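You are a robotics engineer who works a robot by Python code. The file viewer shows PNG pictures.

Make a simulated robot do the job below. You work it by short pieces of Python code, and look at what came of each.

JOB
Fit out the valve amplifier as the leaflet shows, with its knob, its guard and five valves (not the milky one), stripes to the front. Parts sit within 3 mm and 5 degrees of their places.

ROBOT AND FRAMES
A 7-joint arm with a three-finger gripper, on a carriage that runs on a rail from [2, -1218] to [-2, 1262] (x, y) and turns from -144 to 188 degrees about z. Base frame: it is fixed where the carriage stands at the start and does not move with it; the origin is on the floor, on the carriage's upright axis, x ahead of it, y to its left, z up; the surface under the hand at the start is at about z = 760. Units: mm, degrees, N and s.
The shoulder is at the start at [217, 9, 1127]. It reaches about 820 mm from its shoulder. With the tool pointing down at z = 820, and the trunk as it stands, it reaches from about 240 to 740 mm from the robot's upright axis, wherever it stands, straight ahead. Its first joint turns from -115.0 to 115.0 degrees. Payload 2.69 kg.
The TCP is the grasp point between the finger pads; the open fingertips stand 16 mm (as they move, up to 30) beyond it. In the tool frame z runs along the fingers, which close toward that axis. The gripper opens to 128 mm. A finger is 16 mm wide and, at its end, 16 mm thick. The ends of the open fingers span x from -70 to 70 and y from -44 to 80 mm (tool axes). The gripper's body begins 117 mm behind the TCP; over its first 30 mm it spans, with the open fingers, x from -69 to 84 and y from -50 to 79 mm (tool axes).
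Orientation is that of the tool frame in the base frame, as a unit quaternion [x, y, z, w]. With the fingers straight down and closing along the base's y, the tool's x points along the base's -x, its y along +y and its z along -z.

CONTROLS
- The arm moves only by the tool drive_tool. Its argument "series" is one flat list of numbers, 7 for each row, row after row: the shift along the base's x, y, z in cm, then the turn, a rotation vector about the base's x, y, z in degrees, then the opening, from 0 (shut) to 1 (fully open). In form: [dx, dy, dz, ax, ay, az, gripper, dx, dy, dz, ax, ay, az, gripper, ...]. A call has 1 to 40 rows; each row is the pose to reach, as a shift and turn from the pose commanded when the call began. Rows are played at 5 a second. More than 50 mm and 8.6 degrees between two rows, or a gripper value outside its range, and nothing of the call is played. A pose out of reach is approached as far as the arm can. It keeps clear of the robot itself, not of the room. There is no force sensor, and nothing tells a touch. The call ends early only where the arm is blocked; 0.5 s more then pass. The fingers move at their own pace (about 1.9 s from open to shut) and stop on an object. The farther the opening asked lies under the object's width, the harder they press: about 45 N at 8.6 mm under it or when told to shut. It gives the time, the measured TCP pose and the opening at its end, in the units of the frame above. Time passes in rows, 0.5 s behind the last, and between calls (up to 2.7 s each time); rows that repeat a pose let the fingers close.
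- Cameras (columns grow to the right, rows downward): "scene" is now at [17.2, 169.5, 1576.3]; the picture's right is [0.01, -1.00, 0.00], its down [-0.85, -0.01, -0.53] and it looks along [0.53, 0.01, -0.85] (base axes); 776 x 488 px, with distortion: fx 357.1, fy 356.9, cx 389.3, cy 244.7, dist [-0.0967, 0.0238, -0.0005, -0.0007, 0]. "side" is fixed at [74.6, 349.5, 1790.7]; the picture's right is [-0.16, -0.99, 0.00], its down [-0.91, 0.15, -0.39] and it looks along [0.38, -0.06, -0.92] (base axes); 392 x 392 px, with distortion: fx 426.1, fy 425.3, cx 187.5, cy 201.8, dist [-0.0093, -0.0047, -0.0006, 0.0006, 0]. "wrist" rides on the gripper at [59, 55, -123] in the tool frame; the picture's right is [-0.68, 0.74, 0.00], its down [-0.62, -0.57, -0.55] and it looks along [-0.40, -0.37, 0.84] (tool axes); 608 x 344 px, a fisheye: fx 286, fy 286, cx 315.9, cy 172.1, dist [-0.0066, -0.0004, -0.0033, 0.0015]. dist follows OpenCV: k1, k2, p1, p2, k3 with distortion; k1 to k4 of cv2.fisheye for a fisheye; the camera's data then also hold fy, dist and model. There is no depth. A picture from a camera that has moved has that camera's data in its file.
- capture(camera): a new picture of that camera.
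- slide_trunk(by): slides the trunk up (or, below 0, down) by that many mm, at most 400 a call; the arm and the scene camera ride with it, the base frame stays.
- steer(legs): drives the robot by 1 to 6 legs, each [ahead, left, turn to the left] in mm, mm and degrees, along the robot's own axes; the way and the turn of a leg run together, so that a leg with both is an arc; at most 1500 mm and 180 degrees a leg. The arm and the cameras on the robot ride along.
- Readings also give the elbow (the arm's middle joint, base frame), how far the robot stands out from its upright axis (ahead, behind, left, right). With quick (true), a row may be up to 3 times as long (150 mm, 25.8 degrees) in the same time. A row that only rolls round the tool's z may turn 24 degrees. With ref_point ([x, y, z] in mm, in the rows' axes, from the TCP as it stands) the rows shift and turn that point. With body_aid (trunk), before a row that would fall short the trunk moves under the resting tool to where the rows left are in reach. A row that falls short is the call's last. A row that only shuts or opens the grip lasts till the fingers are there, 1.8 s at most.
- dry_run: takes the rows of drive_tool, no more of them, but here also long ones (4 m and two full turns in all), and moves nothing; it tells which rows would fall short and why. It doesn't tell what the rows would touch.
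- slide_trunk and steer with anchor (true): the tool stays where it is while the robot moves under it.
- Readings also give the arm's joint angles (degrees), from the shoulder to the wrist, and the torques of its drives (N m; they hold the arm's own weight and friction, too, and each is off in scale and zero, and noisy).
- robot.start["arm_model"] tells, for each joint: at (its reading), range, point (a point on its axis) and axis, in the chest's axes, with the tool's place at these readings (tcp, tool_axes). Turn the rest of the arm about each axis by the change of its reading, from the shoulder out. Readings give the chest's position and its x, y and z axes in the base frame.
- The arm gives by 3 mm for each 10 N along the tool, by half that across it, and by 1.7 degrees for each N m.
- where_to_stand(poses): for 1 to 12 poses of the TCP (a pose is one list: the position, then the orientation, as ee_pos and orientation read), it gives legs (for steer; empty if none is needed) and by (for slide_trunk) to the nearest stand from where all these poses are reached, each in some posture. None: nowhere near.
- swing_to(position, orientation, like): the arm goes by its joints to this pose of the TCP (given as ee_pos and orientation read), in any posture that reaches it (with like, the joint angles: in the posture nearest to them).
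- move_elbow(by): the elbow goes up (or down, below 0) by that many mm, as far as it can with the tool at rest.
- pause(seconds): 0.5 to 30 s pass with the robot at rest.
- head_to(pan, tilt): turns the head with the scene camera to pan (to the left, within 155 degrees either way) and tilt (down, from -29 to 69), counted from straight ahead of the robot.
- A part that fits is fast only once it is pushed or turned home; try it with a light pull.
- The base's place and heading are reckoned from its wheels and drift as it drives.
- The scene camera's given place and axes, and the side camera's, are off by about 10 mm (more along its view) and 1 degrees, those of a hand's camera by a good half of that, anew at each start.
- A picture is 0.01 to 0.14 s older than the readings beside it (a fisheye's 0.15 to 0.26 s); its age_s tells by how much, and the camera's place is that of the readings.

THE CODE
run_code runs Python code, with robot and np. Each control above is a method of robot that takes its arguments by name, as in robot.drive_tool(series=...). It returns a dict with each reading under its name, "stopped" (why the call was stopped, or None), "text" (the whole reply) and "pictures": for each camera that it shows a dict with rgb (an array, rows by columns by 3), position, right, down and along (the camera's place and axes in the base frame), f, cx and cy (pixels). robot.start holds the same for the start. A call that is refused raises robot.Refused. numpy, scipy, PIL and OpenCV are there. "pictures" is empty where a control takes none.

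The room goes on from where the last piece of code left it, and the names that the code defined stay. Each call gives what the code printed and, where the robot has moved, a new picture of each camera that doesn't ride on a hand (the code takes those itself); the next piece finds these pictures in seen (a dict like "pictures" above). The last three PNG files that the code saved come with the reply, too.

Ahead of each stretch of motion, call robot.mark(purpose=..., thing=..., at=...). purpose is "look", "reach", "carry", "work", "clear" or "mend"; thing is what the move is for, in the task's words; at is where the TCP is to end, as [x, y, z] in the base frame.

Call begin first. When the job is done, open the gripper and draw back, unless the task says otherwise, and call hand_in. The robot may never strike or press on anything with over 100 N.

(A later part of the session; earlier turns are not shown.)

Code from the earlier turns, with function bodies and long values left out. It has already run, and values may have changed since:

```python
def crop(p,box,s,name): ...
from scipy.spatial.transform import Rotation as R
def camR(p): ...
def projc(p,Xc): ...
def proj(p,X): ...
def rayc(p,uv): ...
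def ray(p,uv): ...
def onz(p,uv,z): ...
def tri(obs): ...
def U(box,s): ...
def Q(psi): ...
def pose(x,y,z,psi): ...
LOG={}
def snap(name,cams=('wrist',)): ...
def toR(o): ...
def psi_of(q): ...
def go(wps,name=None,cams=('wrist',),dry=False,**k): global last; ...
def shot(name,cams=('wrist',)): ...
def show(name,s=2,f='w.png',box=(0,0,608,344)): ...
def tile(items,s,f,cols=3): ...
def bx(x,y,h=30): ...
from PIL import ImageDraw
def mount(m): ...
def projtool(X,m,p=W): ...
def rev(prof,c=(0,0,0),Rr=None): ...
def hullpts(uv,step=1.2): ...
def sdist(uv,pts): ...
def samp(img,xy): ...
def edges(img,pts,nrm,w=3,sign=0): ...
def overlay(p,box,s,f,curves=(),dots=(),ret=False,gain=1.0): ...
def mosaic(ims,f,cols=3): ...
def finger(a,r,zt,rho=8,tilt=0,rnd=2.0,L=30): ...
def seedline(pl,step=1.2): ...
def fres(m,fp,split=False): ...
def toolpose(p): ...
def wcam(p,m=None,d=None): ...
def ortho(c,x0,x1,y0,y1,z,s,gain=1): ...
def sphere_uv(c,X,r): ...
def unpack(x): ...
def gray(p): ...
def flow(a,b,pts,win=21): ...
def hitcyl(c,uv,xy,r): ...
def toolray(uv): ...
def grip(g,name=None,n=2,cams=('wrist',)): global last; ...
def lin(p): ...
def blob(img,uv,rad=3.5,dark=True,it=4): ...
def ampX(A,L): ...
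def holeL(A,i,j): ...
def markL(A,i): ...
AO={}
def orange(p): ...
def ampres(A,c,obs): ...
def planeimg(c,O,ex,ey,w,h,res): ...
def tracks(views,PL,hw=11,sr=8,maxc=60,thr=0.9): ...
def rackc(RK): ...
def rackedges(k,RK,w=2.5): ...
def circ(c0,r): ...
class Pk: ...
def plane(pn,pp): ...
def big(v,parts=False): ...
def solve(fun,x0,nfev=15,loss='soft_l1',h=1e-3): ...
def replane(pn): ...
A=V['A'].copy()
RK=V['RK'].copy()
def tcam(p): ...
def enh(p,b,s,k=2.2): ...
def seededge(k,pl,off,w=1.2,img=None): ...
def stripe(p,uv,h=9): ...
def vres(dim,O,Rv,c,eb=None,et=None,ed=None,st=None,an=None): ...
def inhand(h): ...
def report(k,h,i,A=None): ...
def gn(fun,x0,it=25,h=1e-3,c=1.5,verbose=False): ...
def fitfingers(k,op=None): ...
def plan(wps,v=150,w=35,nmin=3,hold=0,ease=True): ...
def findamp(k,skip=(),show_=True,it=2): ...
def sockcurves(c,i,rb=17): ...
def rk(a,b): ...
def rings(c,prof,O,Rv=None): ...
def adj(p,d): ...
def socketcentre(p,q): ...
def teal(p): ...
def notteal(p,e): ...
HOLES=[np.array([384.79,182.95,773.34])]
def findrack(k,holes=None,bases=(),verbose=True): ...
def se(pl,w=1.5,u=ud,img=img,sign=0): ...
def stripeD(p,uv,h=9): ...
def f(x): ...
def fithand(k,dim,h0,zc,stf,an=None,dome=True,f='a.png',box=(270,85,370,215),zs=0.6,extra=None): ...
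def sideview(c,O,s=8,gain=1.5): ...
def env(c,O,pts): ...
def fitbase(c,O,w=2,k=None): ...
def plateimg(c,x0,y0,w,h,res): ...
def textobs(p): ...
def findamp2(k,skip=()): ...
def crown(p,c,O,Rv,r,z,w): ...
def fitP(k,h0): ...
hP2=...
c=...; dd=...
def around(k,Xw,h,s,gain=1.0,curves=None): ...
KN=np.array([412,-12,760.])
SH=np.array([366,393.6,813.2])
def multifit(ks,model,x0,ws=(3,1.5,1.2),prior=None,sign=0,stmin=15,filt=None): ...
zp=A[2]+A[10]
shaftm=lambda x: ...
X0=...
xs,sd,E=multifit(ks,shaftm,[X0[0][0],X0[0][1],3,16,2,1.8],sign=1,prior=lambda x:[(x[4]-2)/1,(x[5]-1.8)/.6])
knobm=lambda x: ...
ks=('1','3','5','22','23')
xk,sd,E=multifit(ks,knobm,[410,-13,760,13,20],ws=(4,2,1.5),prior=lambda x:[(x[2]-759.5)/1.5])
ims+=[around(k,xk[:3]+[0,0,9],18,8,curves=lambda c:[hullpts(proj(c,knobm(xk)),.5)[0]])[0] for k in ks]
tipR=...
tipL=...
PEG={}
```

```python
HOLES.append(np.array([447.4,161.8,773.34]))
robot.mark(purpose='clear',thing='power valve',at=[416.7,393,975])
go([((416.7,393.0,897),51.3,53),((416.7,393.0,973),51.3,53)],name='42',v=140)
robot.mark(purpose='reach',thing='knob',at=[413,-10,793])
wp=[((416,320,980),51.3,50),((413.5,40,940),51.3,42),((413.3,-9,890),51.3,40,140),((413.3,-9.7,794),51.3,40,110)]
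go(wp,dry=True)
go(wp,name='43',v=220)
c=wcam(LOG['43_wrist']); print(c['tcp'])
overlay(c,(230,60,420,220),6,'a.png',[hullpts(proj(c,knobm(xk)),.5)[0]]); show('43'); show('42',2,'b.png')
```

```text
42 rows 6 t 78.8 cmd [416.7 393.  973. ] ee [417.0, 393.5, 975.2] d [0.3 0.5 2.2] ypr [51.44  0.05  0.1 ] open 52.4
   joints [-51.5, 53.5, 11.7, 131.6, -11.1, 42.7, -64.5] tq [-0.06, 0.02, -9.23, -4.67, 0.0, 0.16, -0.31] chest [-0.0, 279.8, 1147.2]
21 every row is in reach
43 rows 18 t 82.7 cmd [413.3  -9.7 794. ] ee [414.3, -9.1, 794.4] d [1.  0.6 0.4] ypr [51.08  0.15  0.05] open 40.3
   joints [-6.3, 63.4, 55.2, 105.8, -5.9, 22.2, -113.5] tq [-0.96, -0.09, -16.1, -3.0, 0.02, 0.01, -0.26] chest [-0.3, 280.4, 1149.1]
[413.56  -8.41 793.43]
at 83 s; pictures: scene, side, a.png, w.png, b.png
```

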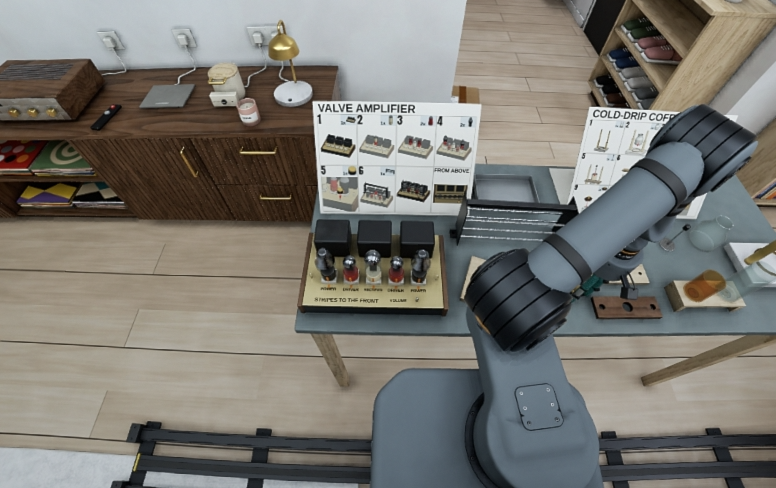

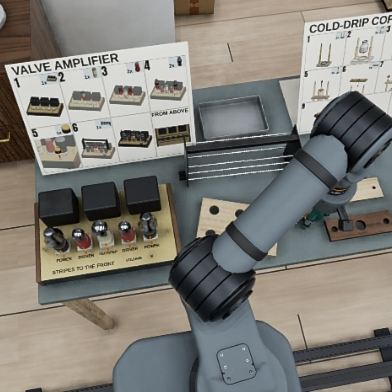

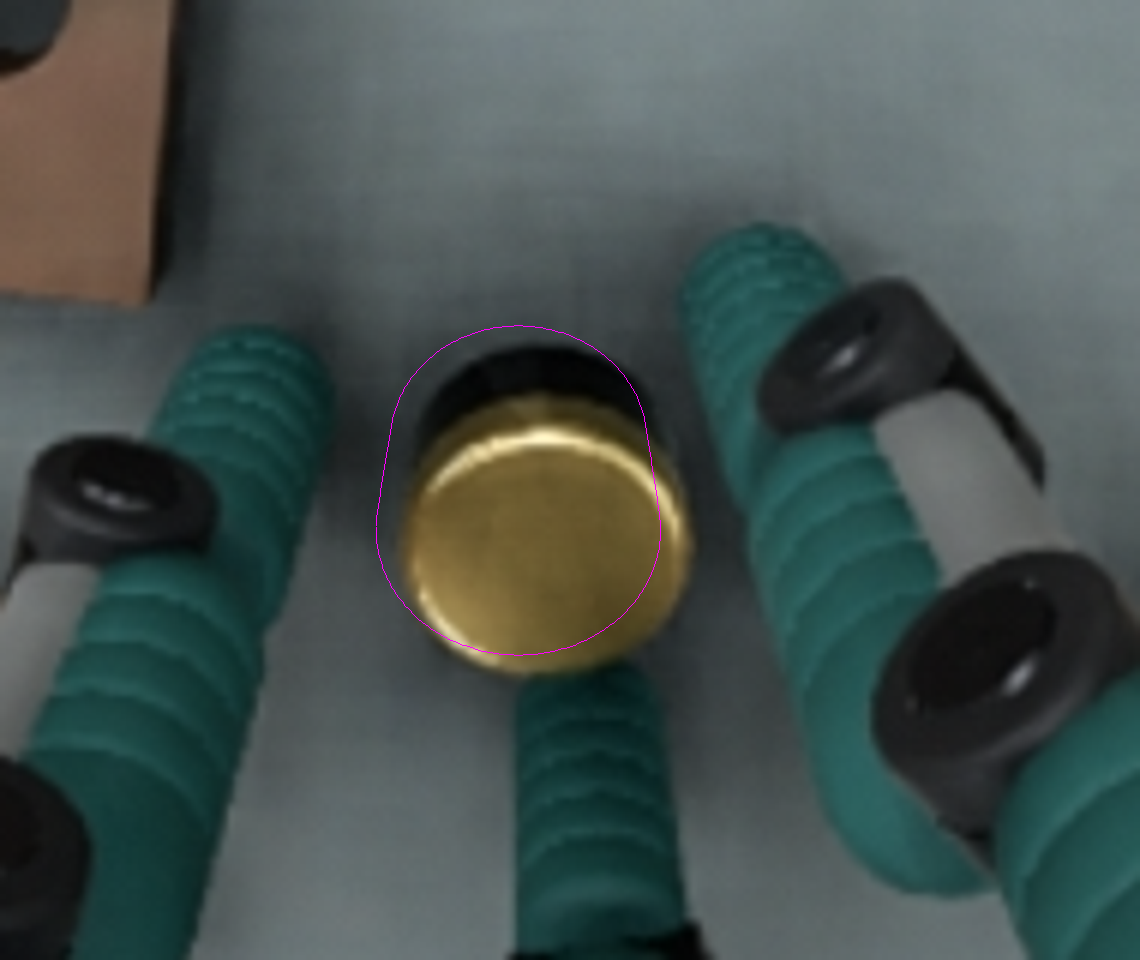

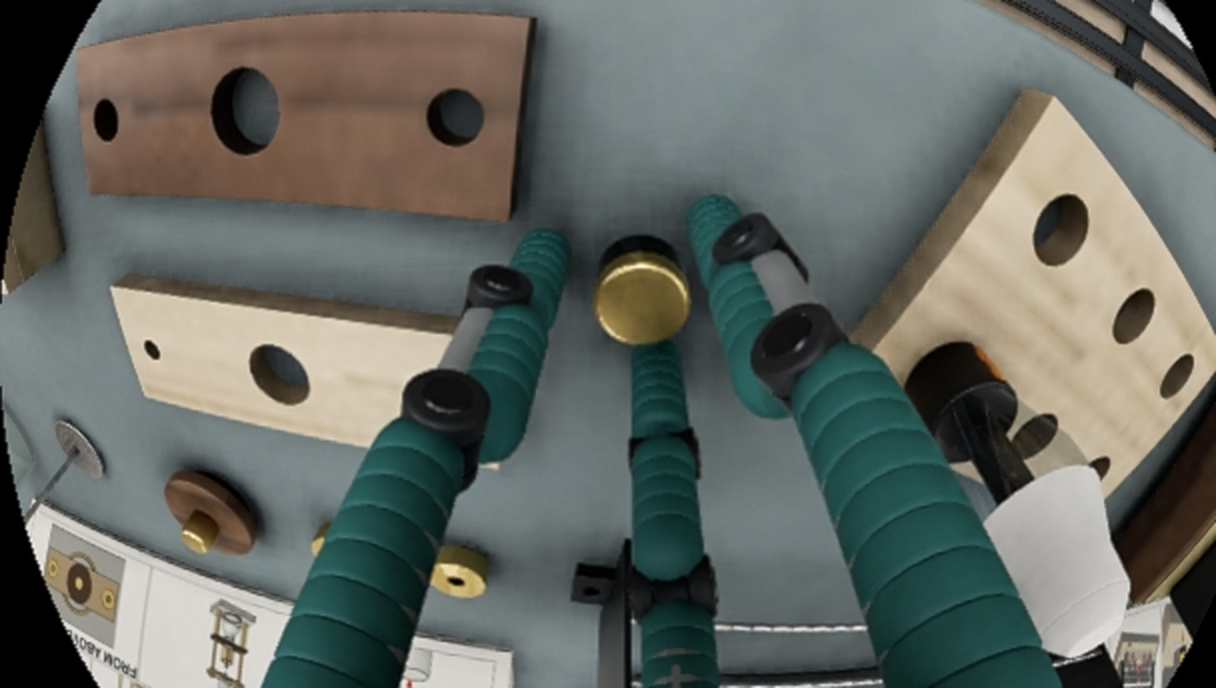

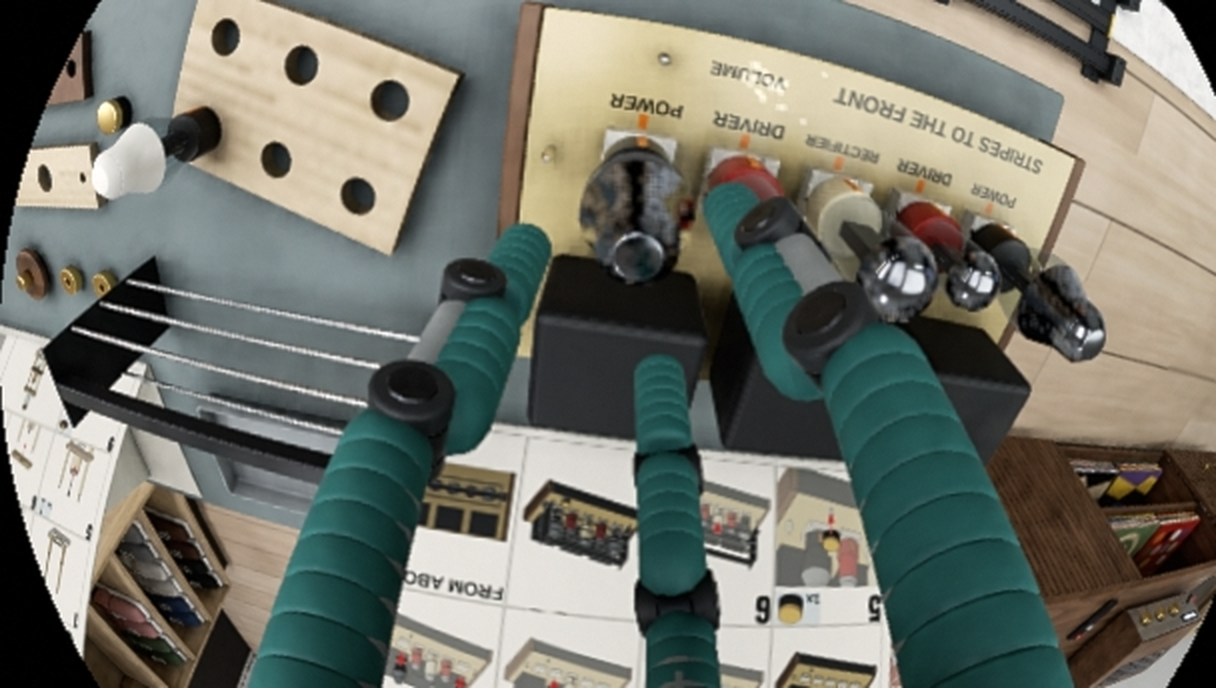

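```python
c,es=findrack('43')
xk2,sd,E=multifit(('43',),knobm,xk+[0.5,2.5,1.5,0,0],ws=(4,2,1.5),prior=lambda x:[(x[2]-759.3)/0.7,(x[3]-13)/0.15,(x[4]-20)/0.3]); print(xk2,sd,xk2[:3]-c['tcp'])
findrack('42'); 
xk3,sd,E3=multifit(('43','22','23','42','5','3'),knobm,xk2,ws=(3,2,1.5)); print(xk3,sd,xk3[:3]-c['tcp'])
overlay(c,(270,100,370,190),9,'a.png',[hullpts(proj(c,knobm(xk2)),.5)[0]],[E['43']],gain=1.4)
```

```text
43 rack d [-1.45 -2.85 -0.01  0.17  0.08 -0.11] sd [0.21 0.26 0.42] n [62, 49, 82, 21, 47] [(0, 61), (1, 38), (3, 56)] med 0.13 tcp [412.11 -11.25 793.41] cmd [413.3  -9.7 794. ]
[411.81 -10.16 759.25  12.28  22.7 ] [0.34 0.08 0.7  0.08 0.3 ] [ -0.31   1.09 -34.17]
42 rack d [ 1.09 -0.83 -1.51  0.06 -0.04 -0.05] sd [0.5  0.36 0.67] n [48, 52, 43, 47, 44] [(0, 44), (1, 5), (2, 61), (3, 43)] med 0.1 tcp [417.75 393.37 973.46] cmd [416.7 393.  973. ]
[413.27  -9.89 757.71  12.98  20.39] [0.04 0.04 0.1  0.04 0.15] [  1.16   1.36 -35.7 ]
at 83 s; pictures: a.png
```

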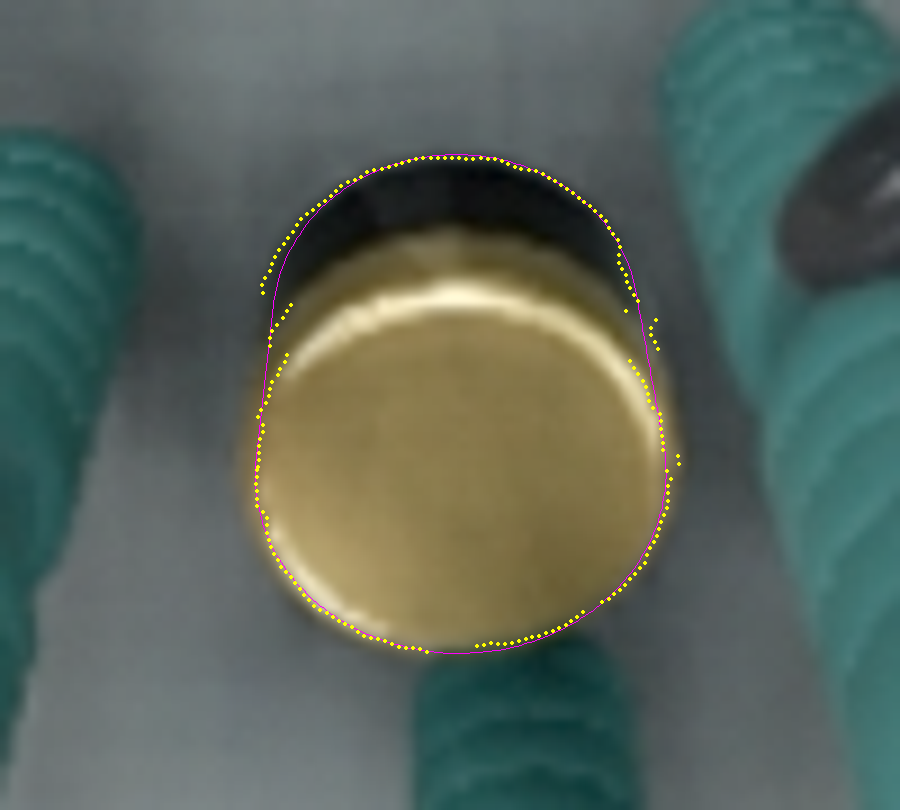

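```python
go([((414.0,-8.7,792),51.3,30),((414.0,-8.7,792),51.3,18.5)],name='44',nmin=3)
c,es=findrack('44')
overlay(c,(260,95,380,195),9,'a.png',[hullpts(proj(c,knobm(xk3)),.5)[0]],gain=1.4)
```

```text
44 rows 4 t 84.7 cmd [414.   -8.7 792. ] ee [413.1, -8.4, 793.9] d [-0.9  0.3  1.9] ypr [51.08  0.26  0.  ] open 26.5
   joints [-6.4, 63.5, 55.3, 105.9, -5.8, 21.9, -113.3] tq [-0.64, -0.11, -16.05, -3.05, 0.04, 0.11, -0.34] chest [-0.3, 280.4, 1149.1]
44 rack d [-0.65 -2.1  -1.37  0.14  0.07 -0.09] sd [0.2  0.21 0.35] n [63, 50, 83, 21, 48] [(0, 58), (1, 43), (2, 13), (3, 64)] med 0.14 tcp [412.77 -10.29 791.48] cmd [414.   -8.7 792. ]
at 85 s; pictures: scene, side, a.png
```

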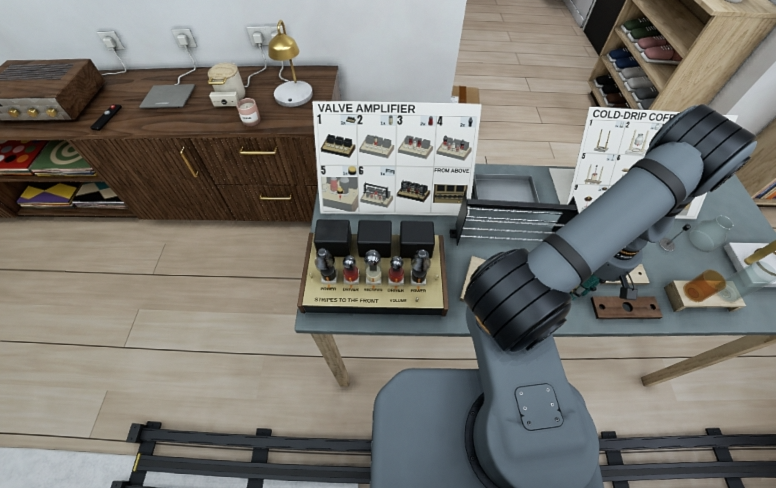

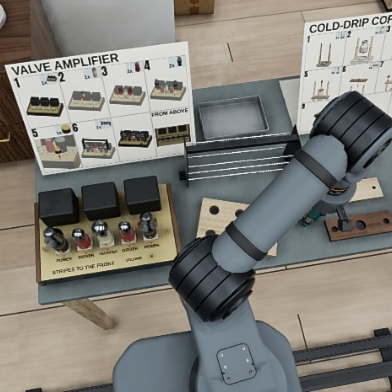

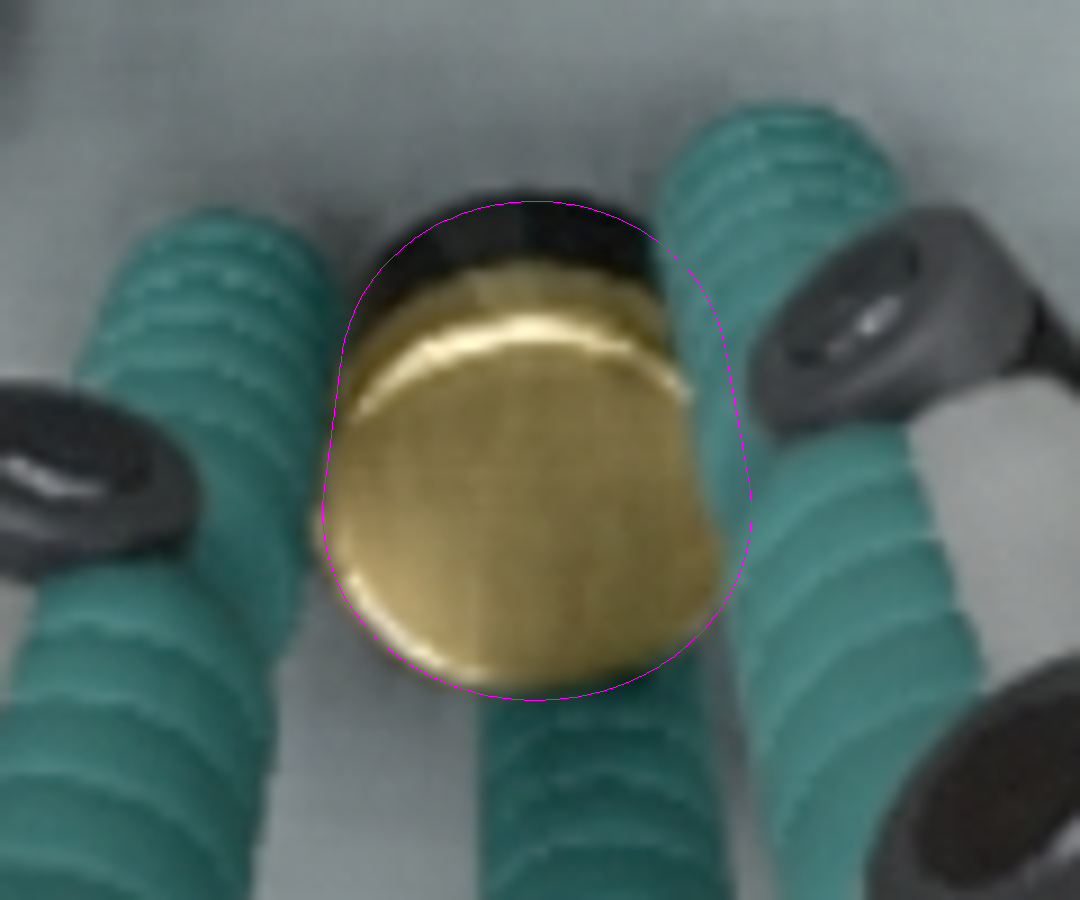

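```python
robot.mark(purpose='carry',thing='knob',at=[361.5,397.5,866])
wp=[((414,-8.7,835),51.3,18.5,110),((404,18,912),56,18.5),((380,120,940),68,18.5),((354,330,925),88,18.5),((358.5,392,895),90,18.5,130),((361.6,397.0,867),90,18.5,70)]
go(wp,dry=True)
go(wp,name='45',v=200)
c=findamp2('45',skip=(0,-1,1,2,-2))
overlay(c,(100,0,608,300),2.8,'b.png',[hullpts(proj(c,shaftm(xs)),.5)[0]],[np.array([o[3] for o in AO['45']])])
overlay(c,(260,85,380,195),9,'a.png',[hullpts(proj(c,shaftm(xs)),.5)[0]],gain=1.2)
```

```text
23 every row is in reach
45 rows 19 t 88.8 cmd [361.6 397.  867. ] ee [362.2, 396.6, 868.3] d [ 0.6 -0.4  1.3] ypr [89.84 -0.16  0.16] open 25.8
   joints [-74.9, 82.6, 32.0, 136.6, -2.2, 13.2, -102.0] tq [-0.15, 0.0, -11.08, -2.55, -0.01, 0.02, -0.31] chest [-0.5, 280.7, 1145.1]
45 n 1 holes 0 d [-0.19 -0.3  -0.37 -0.03  0.01  0.01] rms 0.17
Traceback (most recent call last):
  File "code59", line 33, in findamp2
    d,sd,r=gn(f,p['d']); p['d']=d; print('   text n',len(to),'d',d,'sd',sd,'med',np.median(abs(r[:2*len(to)])).round(2)); return wcam(p)
           ~~^^^^^^^^^^
  File "code32", line 5, in gn
    cc=max(c,30*0.5**i); r=fun(x); w=1/np.sqrt(1+(r/cc)**2)
                           ~~~^^^
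  File "code59", line 30, in f
    c=wcam(p,d=d); r=[((proj(c,ampX(A,Lx))-uv)/0.2).ravel(),d/np.array([.8,.8,.8,.15,.15,.15])]
                               ~~~~^^^^^^
  File "code23", line 16, in ampX
    def ampX(A,L): return np.atleast_2d(L)@R.from_euler('z',A[3],degrees=True).as_matrix().T+A[:3]
                          ~~~~~~~~~~~~~~~~^~~~~~~~~~~~~~~~~~~~~~~~~~~~~~~~~~~~~~~~~~~~~~~~~~
ValueError: matmul: Input operand 1 has a mismatch in its core dimension 0, with gufunc signature (n?,k),(k,m?)->(n?,m?) (size 3 is different from 0)
at 89 s; pictures: scene, side
```

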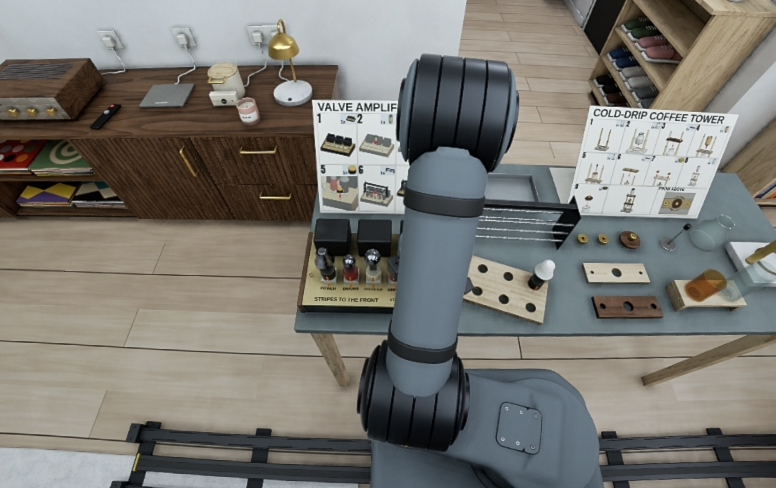

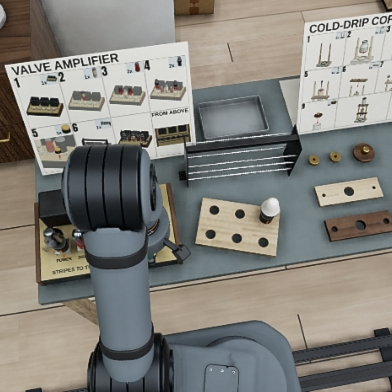

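```python
c=wcam(LOG['45_wrist'])
overlay(c,(0,0,608,344),2.4,'b.png',[hullpts(proj(c,shaftm(xs)),.5)[0]],[np.array([o[3] for o in AO['45']])])
overlay(c,(260,85,380,195),9,'a.png',[hullpts(proj(c,shaftm(xs)),.5)[0]],gain=1.2)
```

```text
at 89 s; pictures: b.png, a.png
```

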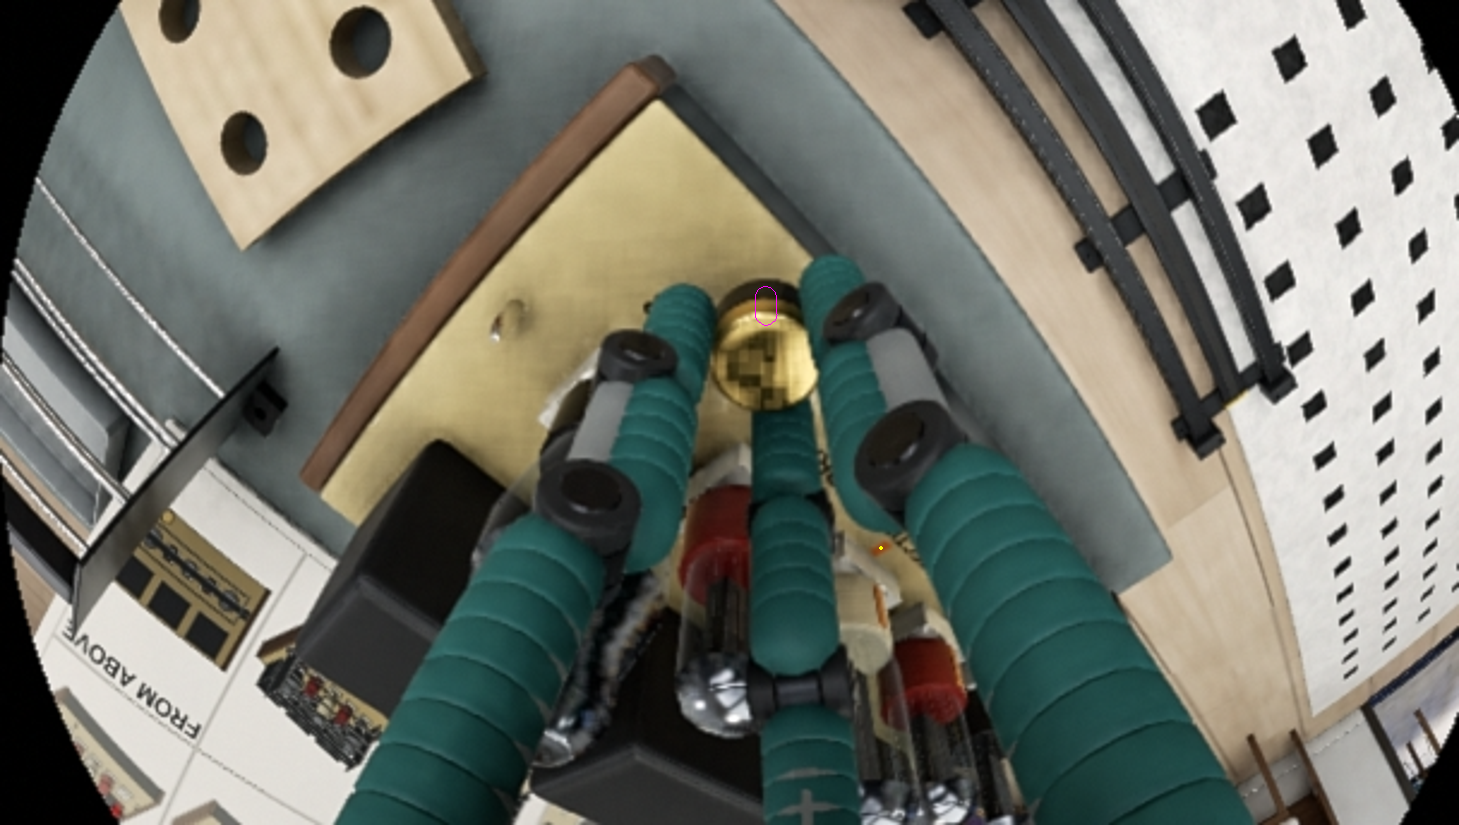

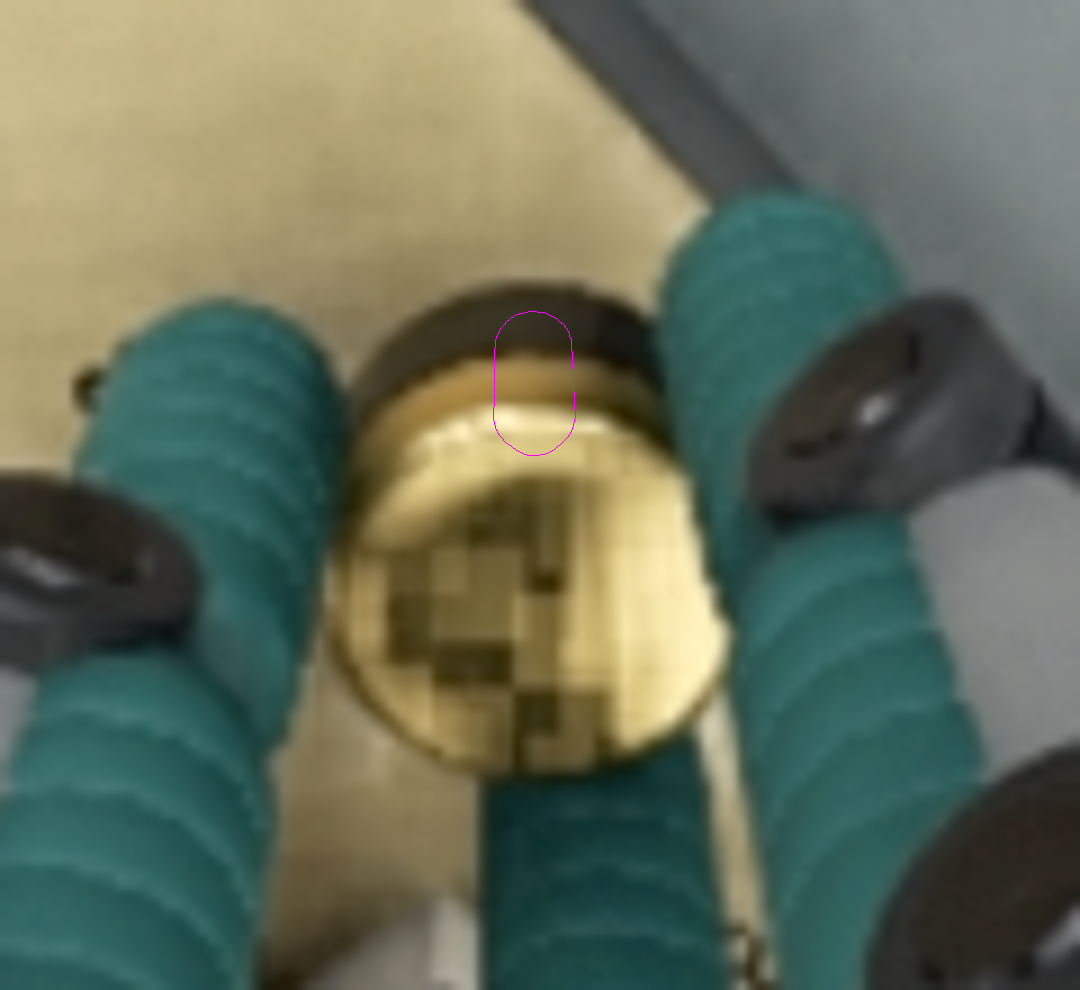

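```python
def lineedges(c,a,b,nw,w,sign=-1,n=60,ch=None):
    Xs=a+(b-a)*np.linspace(0,1,n)[:,None]; uv=proj(c,Xs); tt=np.gradient(uv,axis=0); tt/=np.linalg.norm(tt,axis=1)[:,None]; nn=np.c_[tt[:,1],-tt[:,0]]; nn*=np.sign(((proj(c,Xs+nw)-uv)*nn).sum(1))[:,None]
    img=c['rgb'].astype(float) if ch is None else ch; e,st=edges(img,uv,nn,w,sign); ok=(uv[:,1]>3)&(uv[:,1]<340)&(uv[:,0]>3)&(uv[:,0]<604)&notteal(c,e)&(st>15); return e[ok],nn[ok]
def lineres(c,a,b,e):
    n=np.cross(a-c['position'],b-c['position']); n/=np.linalg.norm(n); return ray(c,e)@n*286
def ampline(which,x):
    if which=='f': return ampX(A,[x[0],-155,A[10]])[0],ampX(A,[x[0],-40,A[10]])[0],np.array([-1.,0,0])
    if which=='r': return ampX(A,[-70,x[1],A[10]])[0],ampX(A,[60,x[1],A[10]])[0],np.array([0,-1.,0])
def goldok(c,e,nn):
    I=samp(c['rgb'].astype(float),e-2.5*nn); return e[(I[:,0]>120)&(I[:,0]-I[:,2]>20)&(I[:,1]>115)]
xl=np.array([-75.,-160.])
for w in (6,2):
    EE=[(k,wh,goldok(wcam(LOG[k+'_wrist']),*lineedges(wcam(LOG[k+'_wrist']),*ampline(wh,xl),w))) for k in ('38','41','40','17','20','8') for wh in 'fr']
    xl,sd,r=gn(lambda x:np.concatenate([lineres(wcam(LOG[k+'_wrist']),*ampline(wh,x)[:2],e)/0.4 for k,wh,e in EE if len(e)]),xl)
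print(xl,[(k,wh,len(e),np.median(lineres(wcam(LOG[k+'_wrist']),*ampline(wh,xl)[:2],e)).round(2)) for k,wh,e in EE if len(e)])
def findcorner(k):
    p=LOG[k+'_wrist']; p['d']=np.zeros(6); img=p['rgb'].astype(float)
    for w in (4,1.5):
        c=wcam(p); EE=[(wh,goldok(c,*lineedges(c,*ampline(wh,xl),w))) for wh in 'fr']; he=[]
        for H_ in HOLES:
            pts,n=hullpts(proj(c,circ(H_,12.5)))
            if pts[:,1].min()<2: continue
            e,st=edges(img,pts,n,w,sign=1); O_=samp(img,e+2*n); ok=(st>25)&notteal(p,e)&(O_[:,0]-O_[:,2]>20)&(O_[:,0]>100)
            if ok.sum()>12: he.append((H_,e[ok]))
        tip,_=blob(p['rgb'][...,2].astype(float),proj(c,PEG[-1])[0],3.5,dark=False)
        mks=[]
        for i in range(-2,3):
            q=proj(c,ampX(A,markL(A,i)))[0]; uv,ct=blob(orange(p),q,4,dark=False)
            if uv is not None and ct>30 and np.linalg.norm(uv-q)<w: mks.append((i,uv))
        def f(d):
            c=wcam(p,d=d); r=[d/np.array([.8,.8,.8,.15,.15,.15]),(proj(c,PEG[-1])[0]-tip)/0.3]
            r+=[lineres(c,*ampline(wh,xl)[:2],e)/0.7 for wh,e in EE if len(e)]; r+=[sdist(proj(c,circ(H_,12.5)),e)/3 for H_,e in he]; r+=[(proj(c,ampX(A,markL(A,i)))[0]-uv)/0.5 for i,uv in mks]
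            return np.concatenate(r)
        d,sd,r=gn(f,p['d']); p['d']=d
    c=wcam(p); print(k,'d',d,'sd',sd,'peg',r[6:8]*.3,[len(e) for _,e in EE],len(he),len(mks),'tcp',c['tcp'],'tcp-cmd',c['tcp']-p['cmd']); return c
c=findcorner('45')
def fitknob(k,h0):
    p=LOG[k+'_wrist']; c=tcam(p); img=p['rgb'].astype(float); h=np.array(h0,float)
    mod=lambda h:rev([(13,0),(13,19.3),(12.1,20.3)],*inhand(np.r_[h,0]))
    for w in (3,1.5):
        pts,n=hullpts(proj(c,mod(h)),1.0); e,st=edges(img,pts,n,w); ok=(st>20)&notteal(p,e)
        top=n[:,1]>-0.3; Oc=samp(img,e+1.5*n); Ic=samp(img,e-1.5*n)
        e=e[ok&(~top|(Oc.mean(1)>Ic.mean(1)))]
        def fn(h):
            O,Rv=inhand(np.r_[h,0]); return np.r_[sdist(proj(c,mod(h)),e)/0.7,(O+Rv@[0,0,10])[:2]/0.2,(h[2]-h0[2])/0.6,h[3:5]/0.8]
        h,sd,r=gn(fn,h)
    print('knob in hand',h,sd,len(e)); overlay(c,(260,85,380,195),9,'a.png',[hullpts(proj(c,mod(h)),.5)[0]],[e],gain=1.2); return np.r_[h,0]
hK=fitknob('45',[0,0,-33.8,0,0])
def repk(k):
    c=wcam(LOG[k+'_wrist']); O,Rv=inhand(hK); Ow=c['tcp']+c['Rt']@O; print('knob bottom - shaft foot',Ow-np.r_[xs[:2],zp],'axis',(c['Rt']@Rv)[:,2]*57.3); return Ow-np.r_[xs[:2],zp]
repk('45')
```

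```text
[ -71.65 -159.51] [('38', 'f', 60, np.float64(0.01)), ('38', 'r', 49, np.float64(0.18)), ('41', 'f', 60, np.float64(-0.02)), ('41', 'r', 45, np.float64(0.28)), ('40', 'f', 60, np.float64(-0.06)), ('40', 'r', 45, np.float64(0.23)), ('17', 'f', 60, np.float64(0.03)), ('17', 'r', 60, np.float64(-0.12)), ('20', 'f', 60, np.float64(0.01)), ('20', 'r', 60, np.float64(-0.32)), ('8', 'f', 60, np.float64(0.13)), ('8', 'r', 59, np.float64(-0.33))]
45 d [ 0.14  0.08 -0.93  0.06  0.14  0.  ] sd [0.16 0.15 0.45 0.12 0.16 0.07] peg [-0.42 -1.16] [29, 60] 1 1 tcp [361.71 397.33 867.07] tcp-cmd [0.11 0.33 0.07]
knob in hand [ -0.09  -0.03 -33.7   -0.03   0.28] [0.16 0.15 0.36 0.67 0.74] 51
knob bottom - shaft foot [ 0.1  -0.16 20.16] axis [ 0.19 -0.03 57.3 ]
at 89 s; pictures: a.png
```

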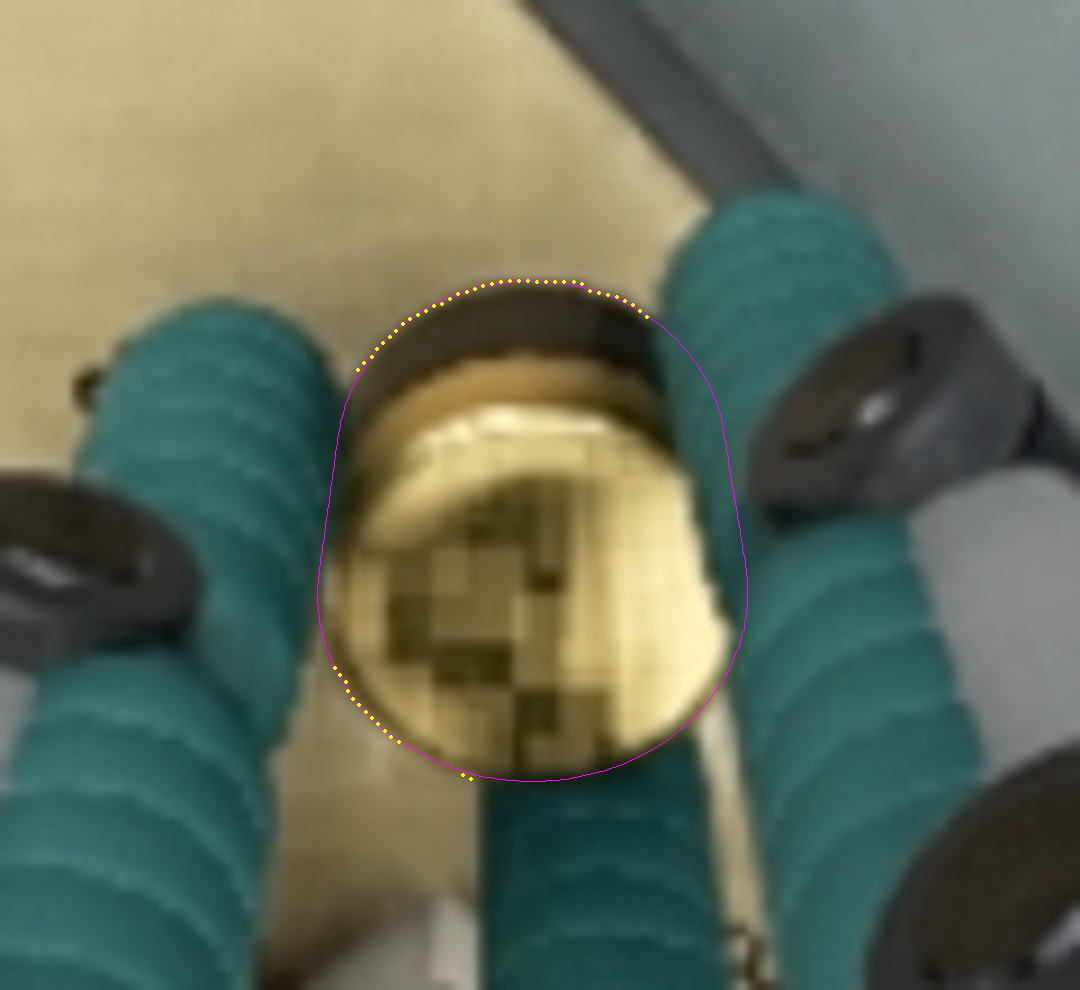

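```python
robot.mark(purpose='work',thing='knob',at=[361.5,397.2,847])
go([((361.5,397.15,853.5),90,18.5)],name='46',v=22)
c=findcorner('46'); repk('46')
tile([(LOG[k+'_wrist'],(260,85,380,195)) for k in ('45','46')],6,'a.png',2)
```

```text
46 rows 6 t 90.3 cmd [361.5  397.15 853.5 ] ee [362.0, 397.6, 854.2] d [0.5  0.45 0.7 ] ypr [89.84 -0.16  0.16] open 25.8
   joints [-79.4, 87.3, 36.9, 133.2, -1.6, 11.4, -101.8] tq [-1.2, 0.24, -11.95, -2.07, 0.12, -0.01, -0.24] chest [0.3, 279.6, 1148.6]
46 d [-0.12  0.15 -0.43  0.05  0.11  0.  ] sd [0.14 0.12 0.4  0.11 0.15 0.07] peg [-0.22 -1.14] [24, 60] 1 1 tcp [361.7  397.85 853.05] tcp-cmd [ 0.2   0.7  -0.45]
knob bottom - shaft foot [0.07 0.37 6.14] axis [ 0.23 -0.05 57.3 ]
at 90 s; pictures: scene, side, a.png
```

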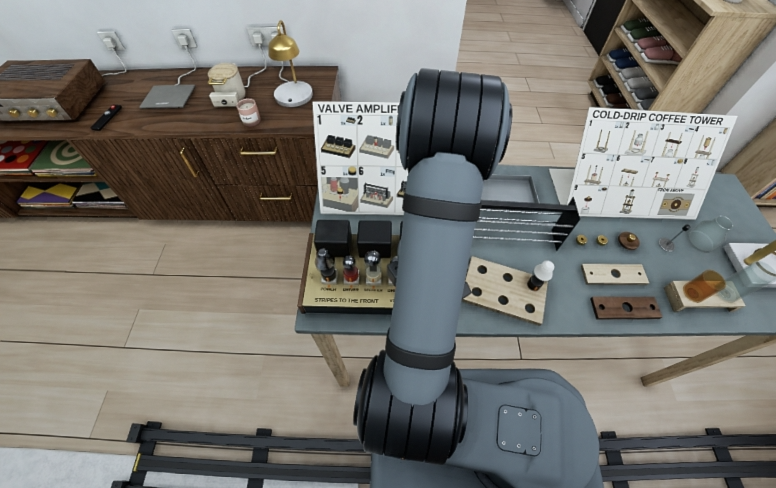

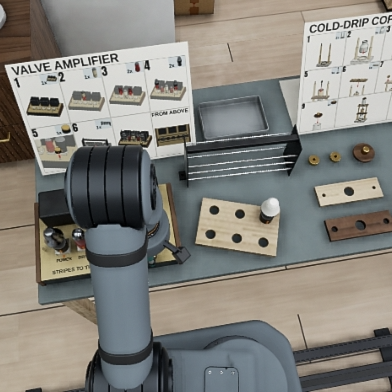

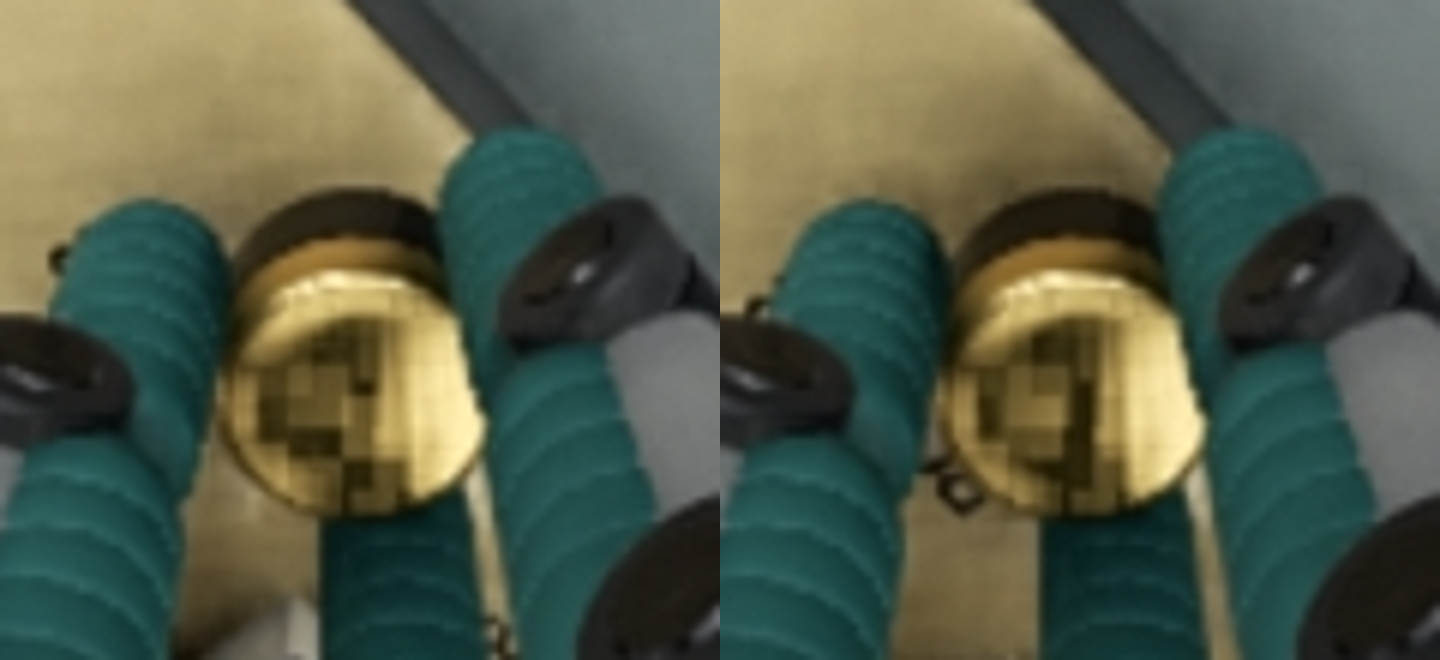

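```python
go([((361.4,397.0,839.5),90,18.5)],name='47',v=22)
c=findcorner('47'); repk('47')
tile([(LOG[k+'_wrist'],(260,85,380,195)) for k in ('46','47')],6,'a.png',2)
```

```text
47 rows 6 t 91.6 cmd [361.4 397.  839.5] ee [361.3, 397.1, 850.1] d [-0.1  0.1 10.6] ypr [89.84 -0.32  0.32] open 25.8
   joints [-79.6, 87.5, 38.2, 133.0, -0.6, 9.9, -102.1] tq [-0.4, 0.36, -4.59, -0.77, -0.06, -0.27, -0.21] chest [-1.9, 279.7, 1150.1]
47 d [ 0.68 -0.63 -0.94  0.02  0.16  0.06] sd [0.14 0.11 0.42 0.11 0.16 0.07] peg [-0.41 -1.54] [22, 60] 1 1 tcp [361.6  397.61 848.21] tcp-cmd [0.2  0.61 8.71]
knob bottom - shaft foot [0.16 0.17 1.3 ] axis [-0.09 -0.1  57.3 ]
at 92 s; pictures: scene, side, a.png
```

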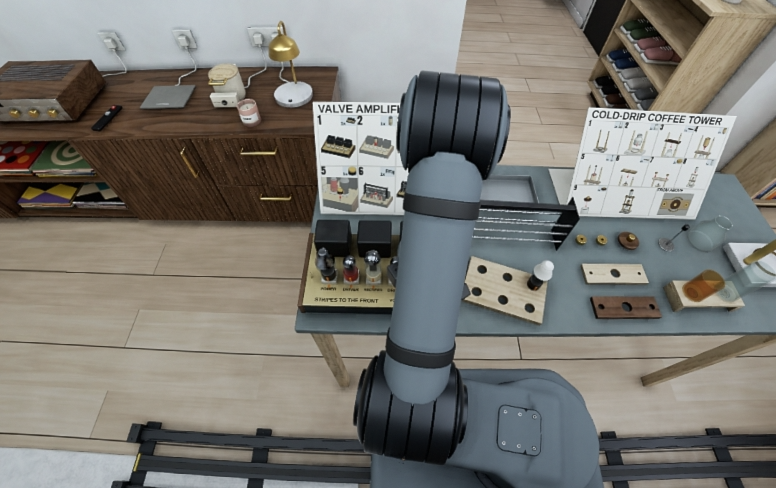

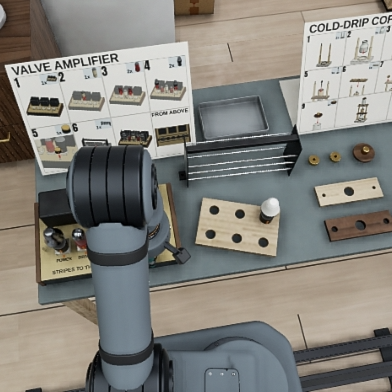

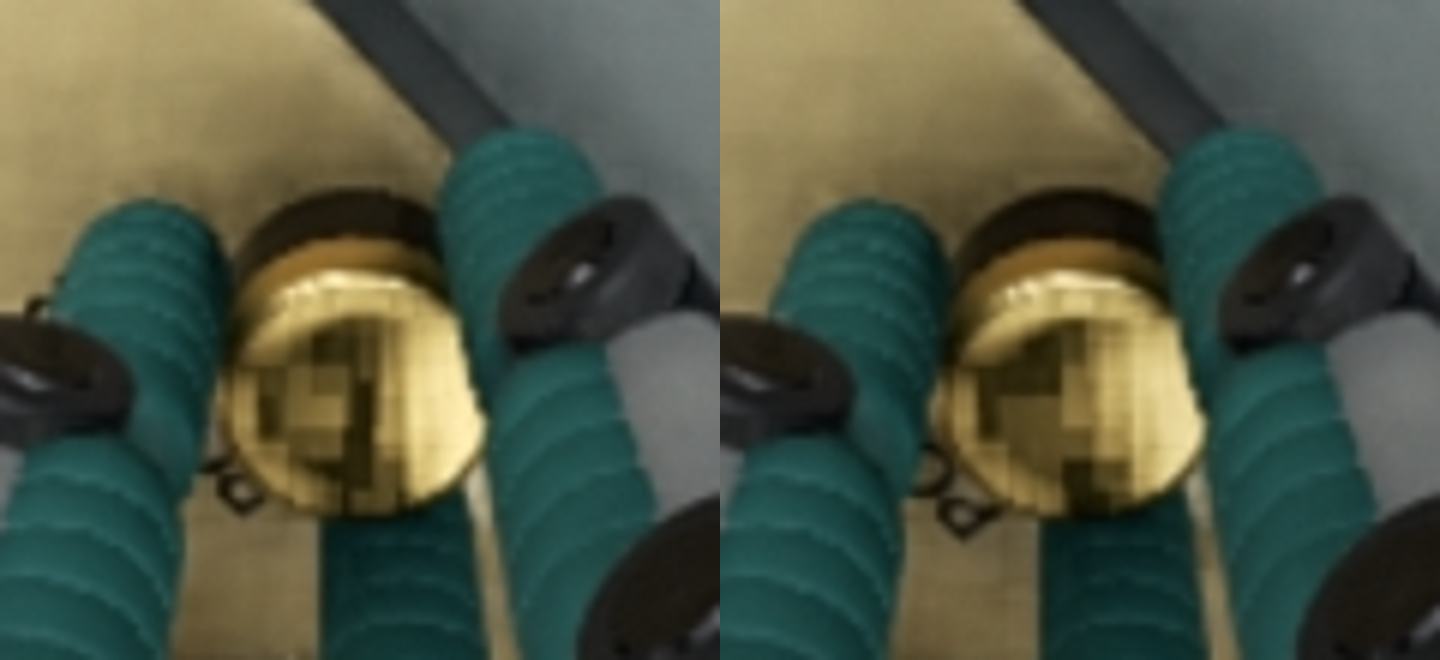

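```python
go([((361.4,397.0,836.5),90,18.5)],name='48',v=22)
c=findcorner('48'); d1=repk('48')
if d1[2]>0.9:
    go([((361.4,397.0,849.8),90,18.5)],name='49',v=30)
    c=findcorner('49'); repk('49')
    tile([(LOG[k+'_wrist'],(260,85,380,195)) for k in ('48','49')],6,'a.png',2)
```

```text
48 rows 3 t 92.4 cmd [361.4 397.  836.5] ee [360.5, 398.6, 847.5] d [-0.9  1.6 11. ] ypr [89.84 -0.73  0.24] open 26.3
   joints [-79.9, 87.8, 38.3, 133.2, 0.2, 9.2, -102.8] tq [0.44, 0.09, -2.28, -0.11, -0.11, 0.16, -0.2] chest [-2.0, 279.7, 1149.9]
48 d [ 0.95 -1.19 -0.1   0.06  0.14  0.01] sd [0.14 0.11 0.41 0.12 0.16 0.07] peg [-0.73 -1.29] [22, 60] 1 1 tcp [361.57 397.6  847.47] tcp-cmd [ 0.17  0.6  10.97]
knob bottom - shaft foot [0.32 0.19 0.55] axis [-0.42 -0.16 57.3 ]
at 92 s; pictures: scene, side
```

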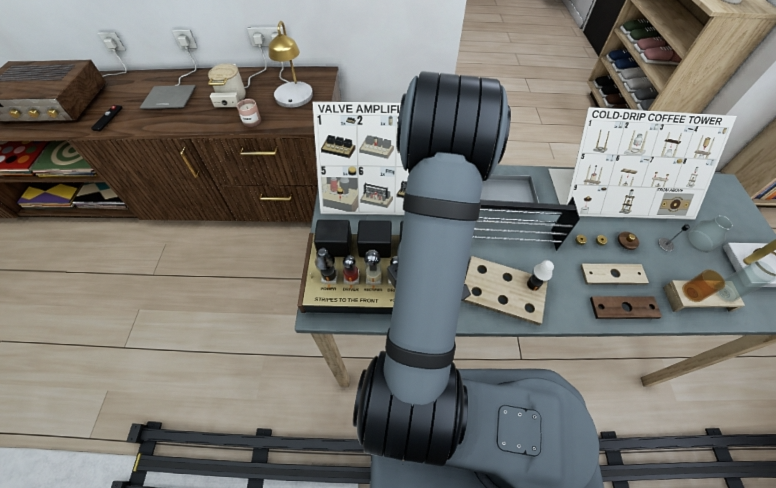

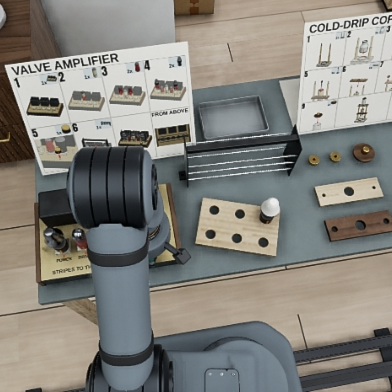

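```python
def relmove(k1,k2,pts3):
    c1=wcam(LOG[k1+'_wrist']); uv=proj(c1,pts3); fl=flow(LOG[k1+'_wrist'],LOG[k2+'_wrist'],uv,15)
    def f(d):
        c2=adj(c1,d); return np.r_[((proj(c2,pts3)-uv-fl)/0.08).ravel(),d[3:]/0.5,d[:3]/5]
    d,sd,r=gn(f,np.zeros(6)); Rr=R.from_rotvec(d[3:],degrees=True); tcp=c1['position']+d[:3]+Rr.apply(c1['tcp']-[0,0,33]-c1['position'])
    print(k1,k2,'cam',d,sd,'knob point moved',tcp-(c1['tcp']-[0,0,33])); print(fl.T)
pts3=np.array([ampX(A,[xl[0],xl[1],A[10]])[0],PEG[-1],ampX(A,markL(A,0))[0],ampX(A,[-30,-93,A[10]])[0],ampX(A,[128,xl[1],A[10]])[0],rackc(RK)[2],[549.4,279.7,758],ampX(A,[-17.6,-52+17.6,0])[0],ampX(A,[17.6,-104-17.6,0])[0]])
overlay(wcam(LOG['47_wrist']),(0,0,608,344),2,'a.png',dots=[proj(wcam(LOG['47_wrist']),pts3)])
relmove('47','48',pts3)
print(flow(LOG['47_wrist'],LOG['48_wrist'],np.array([(319.,118),(319,130),(300,125)]),15))
```

```text
47 48 cam [-0.3  -0.04 -0.45  0.03 -0.15  0.02] [0.11 0.12 0.14 0.04 0.04 0.02] knob point moved [ 0.08  0.05 -0.3 ]
[[ 0.04 -0.15  0.13 -0.17 -0.   -0.07  0.09  0.01 -0.23]
 [-0.04 -0.23  0.11  0.04 -0.32 -0.19 -0.33 -0.09  0.12]]
[[0.23 0.15]
 [0.34 0.34]
 [0.17 0.09]]
at 92 s; pictures: a.png
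```

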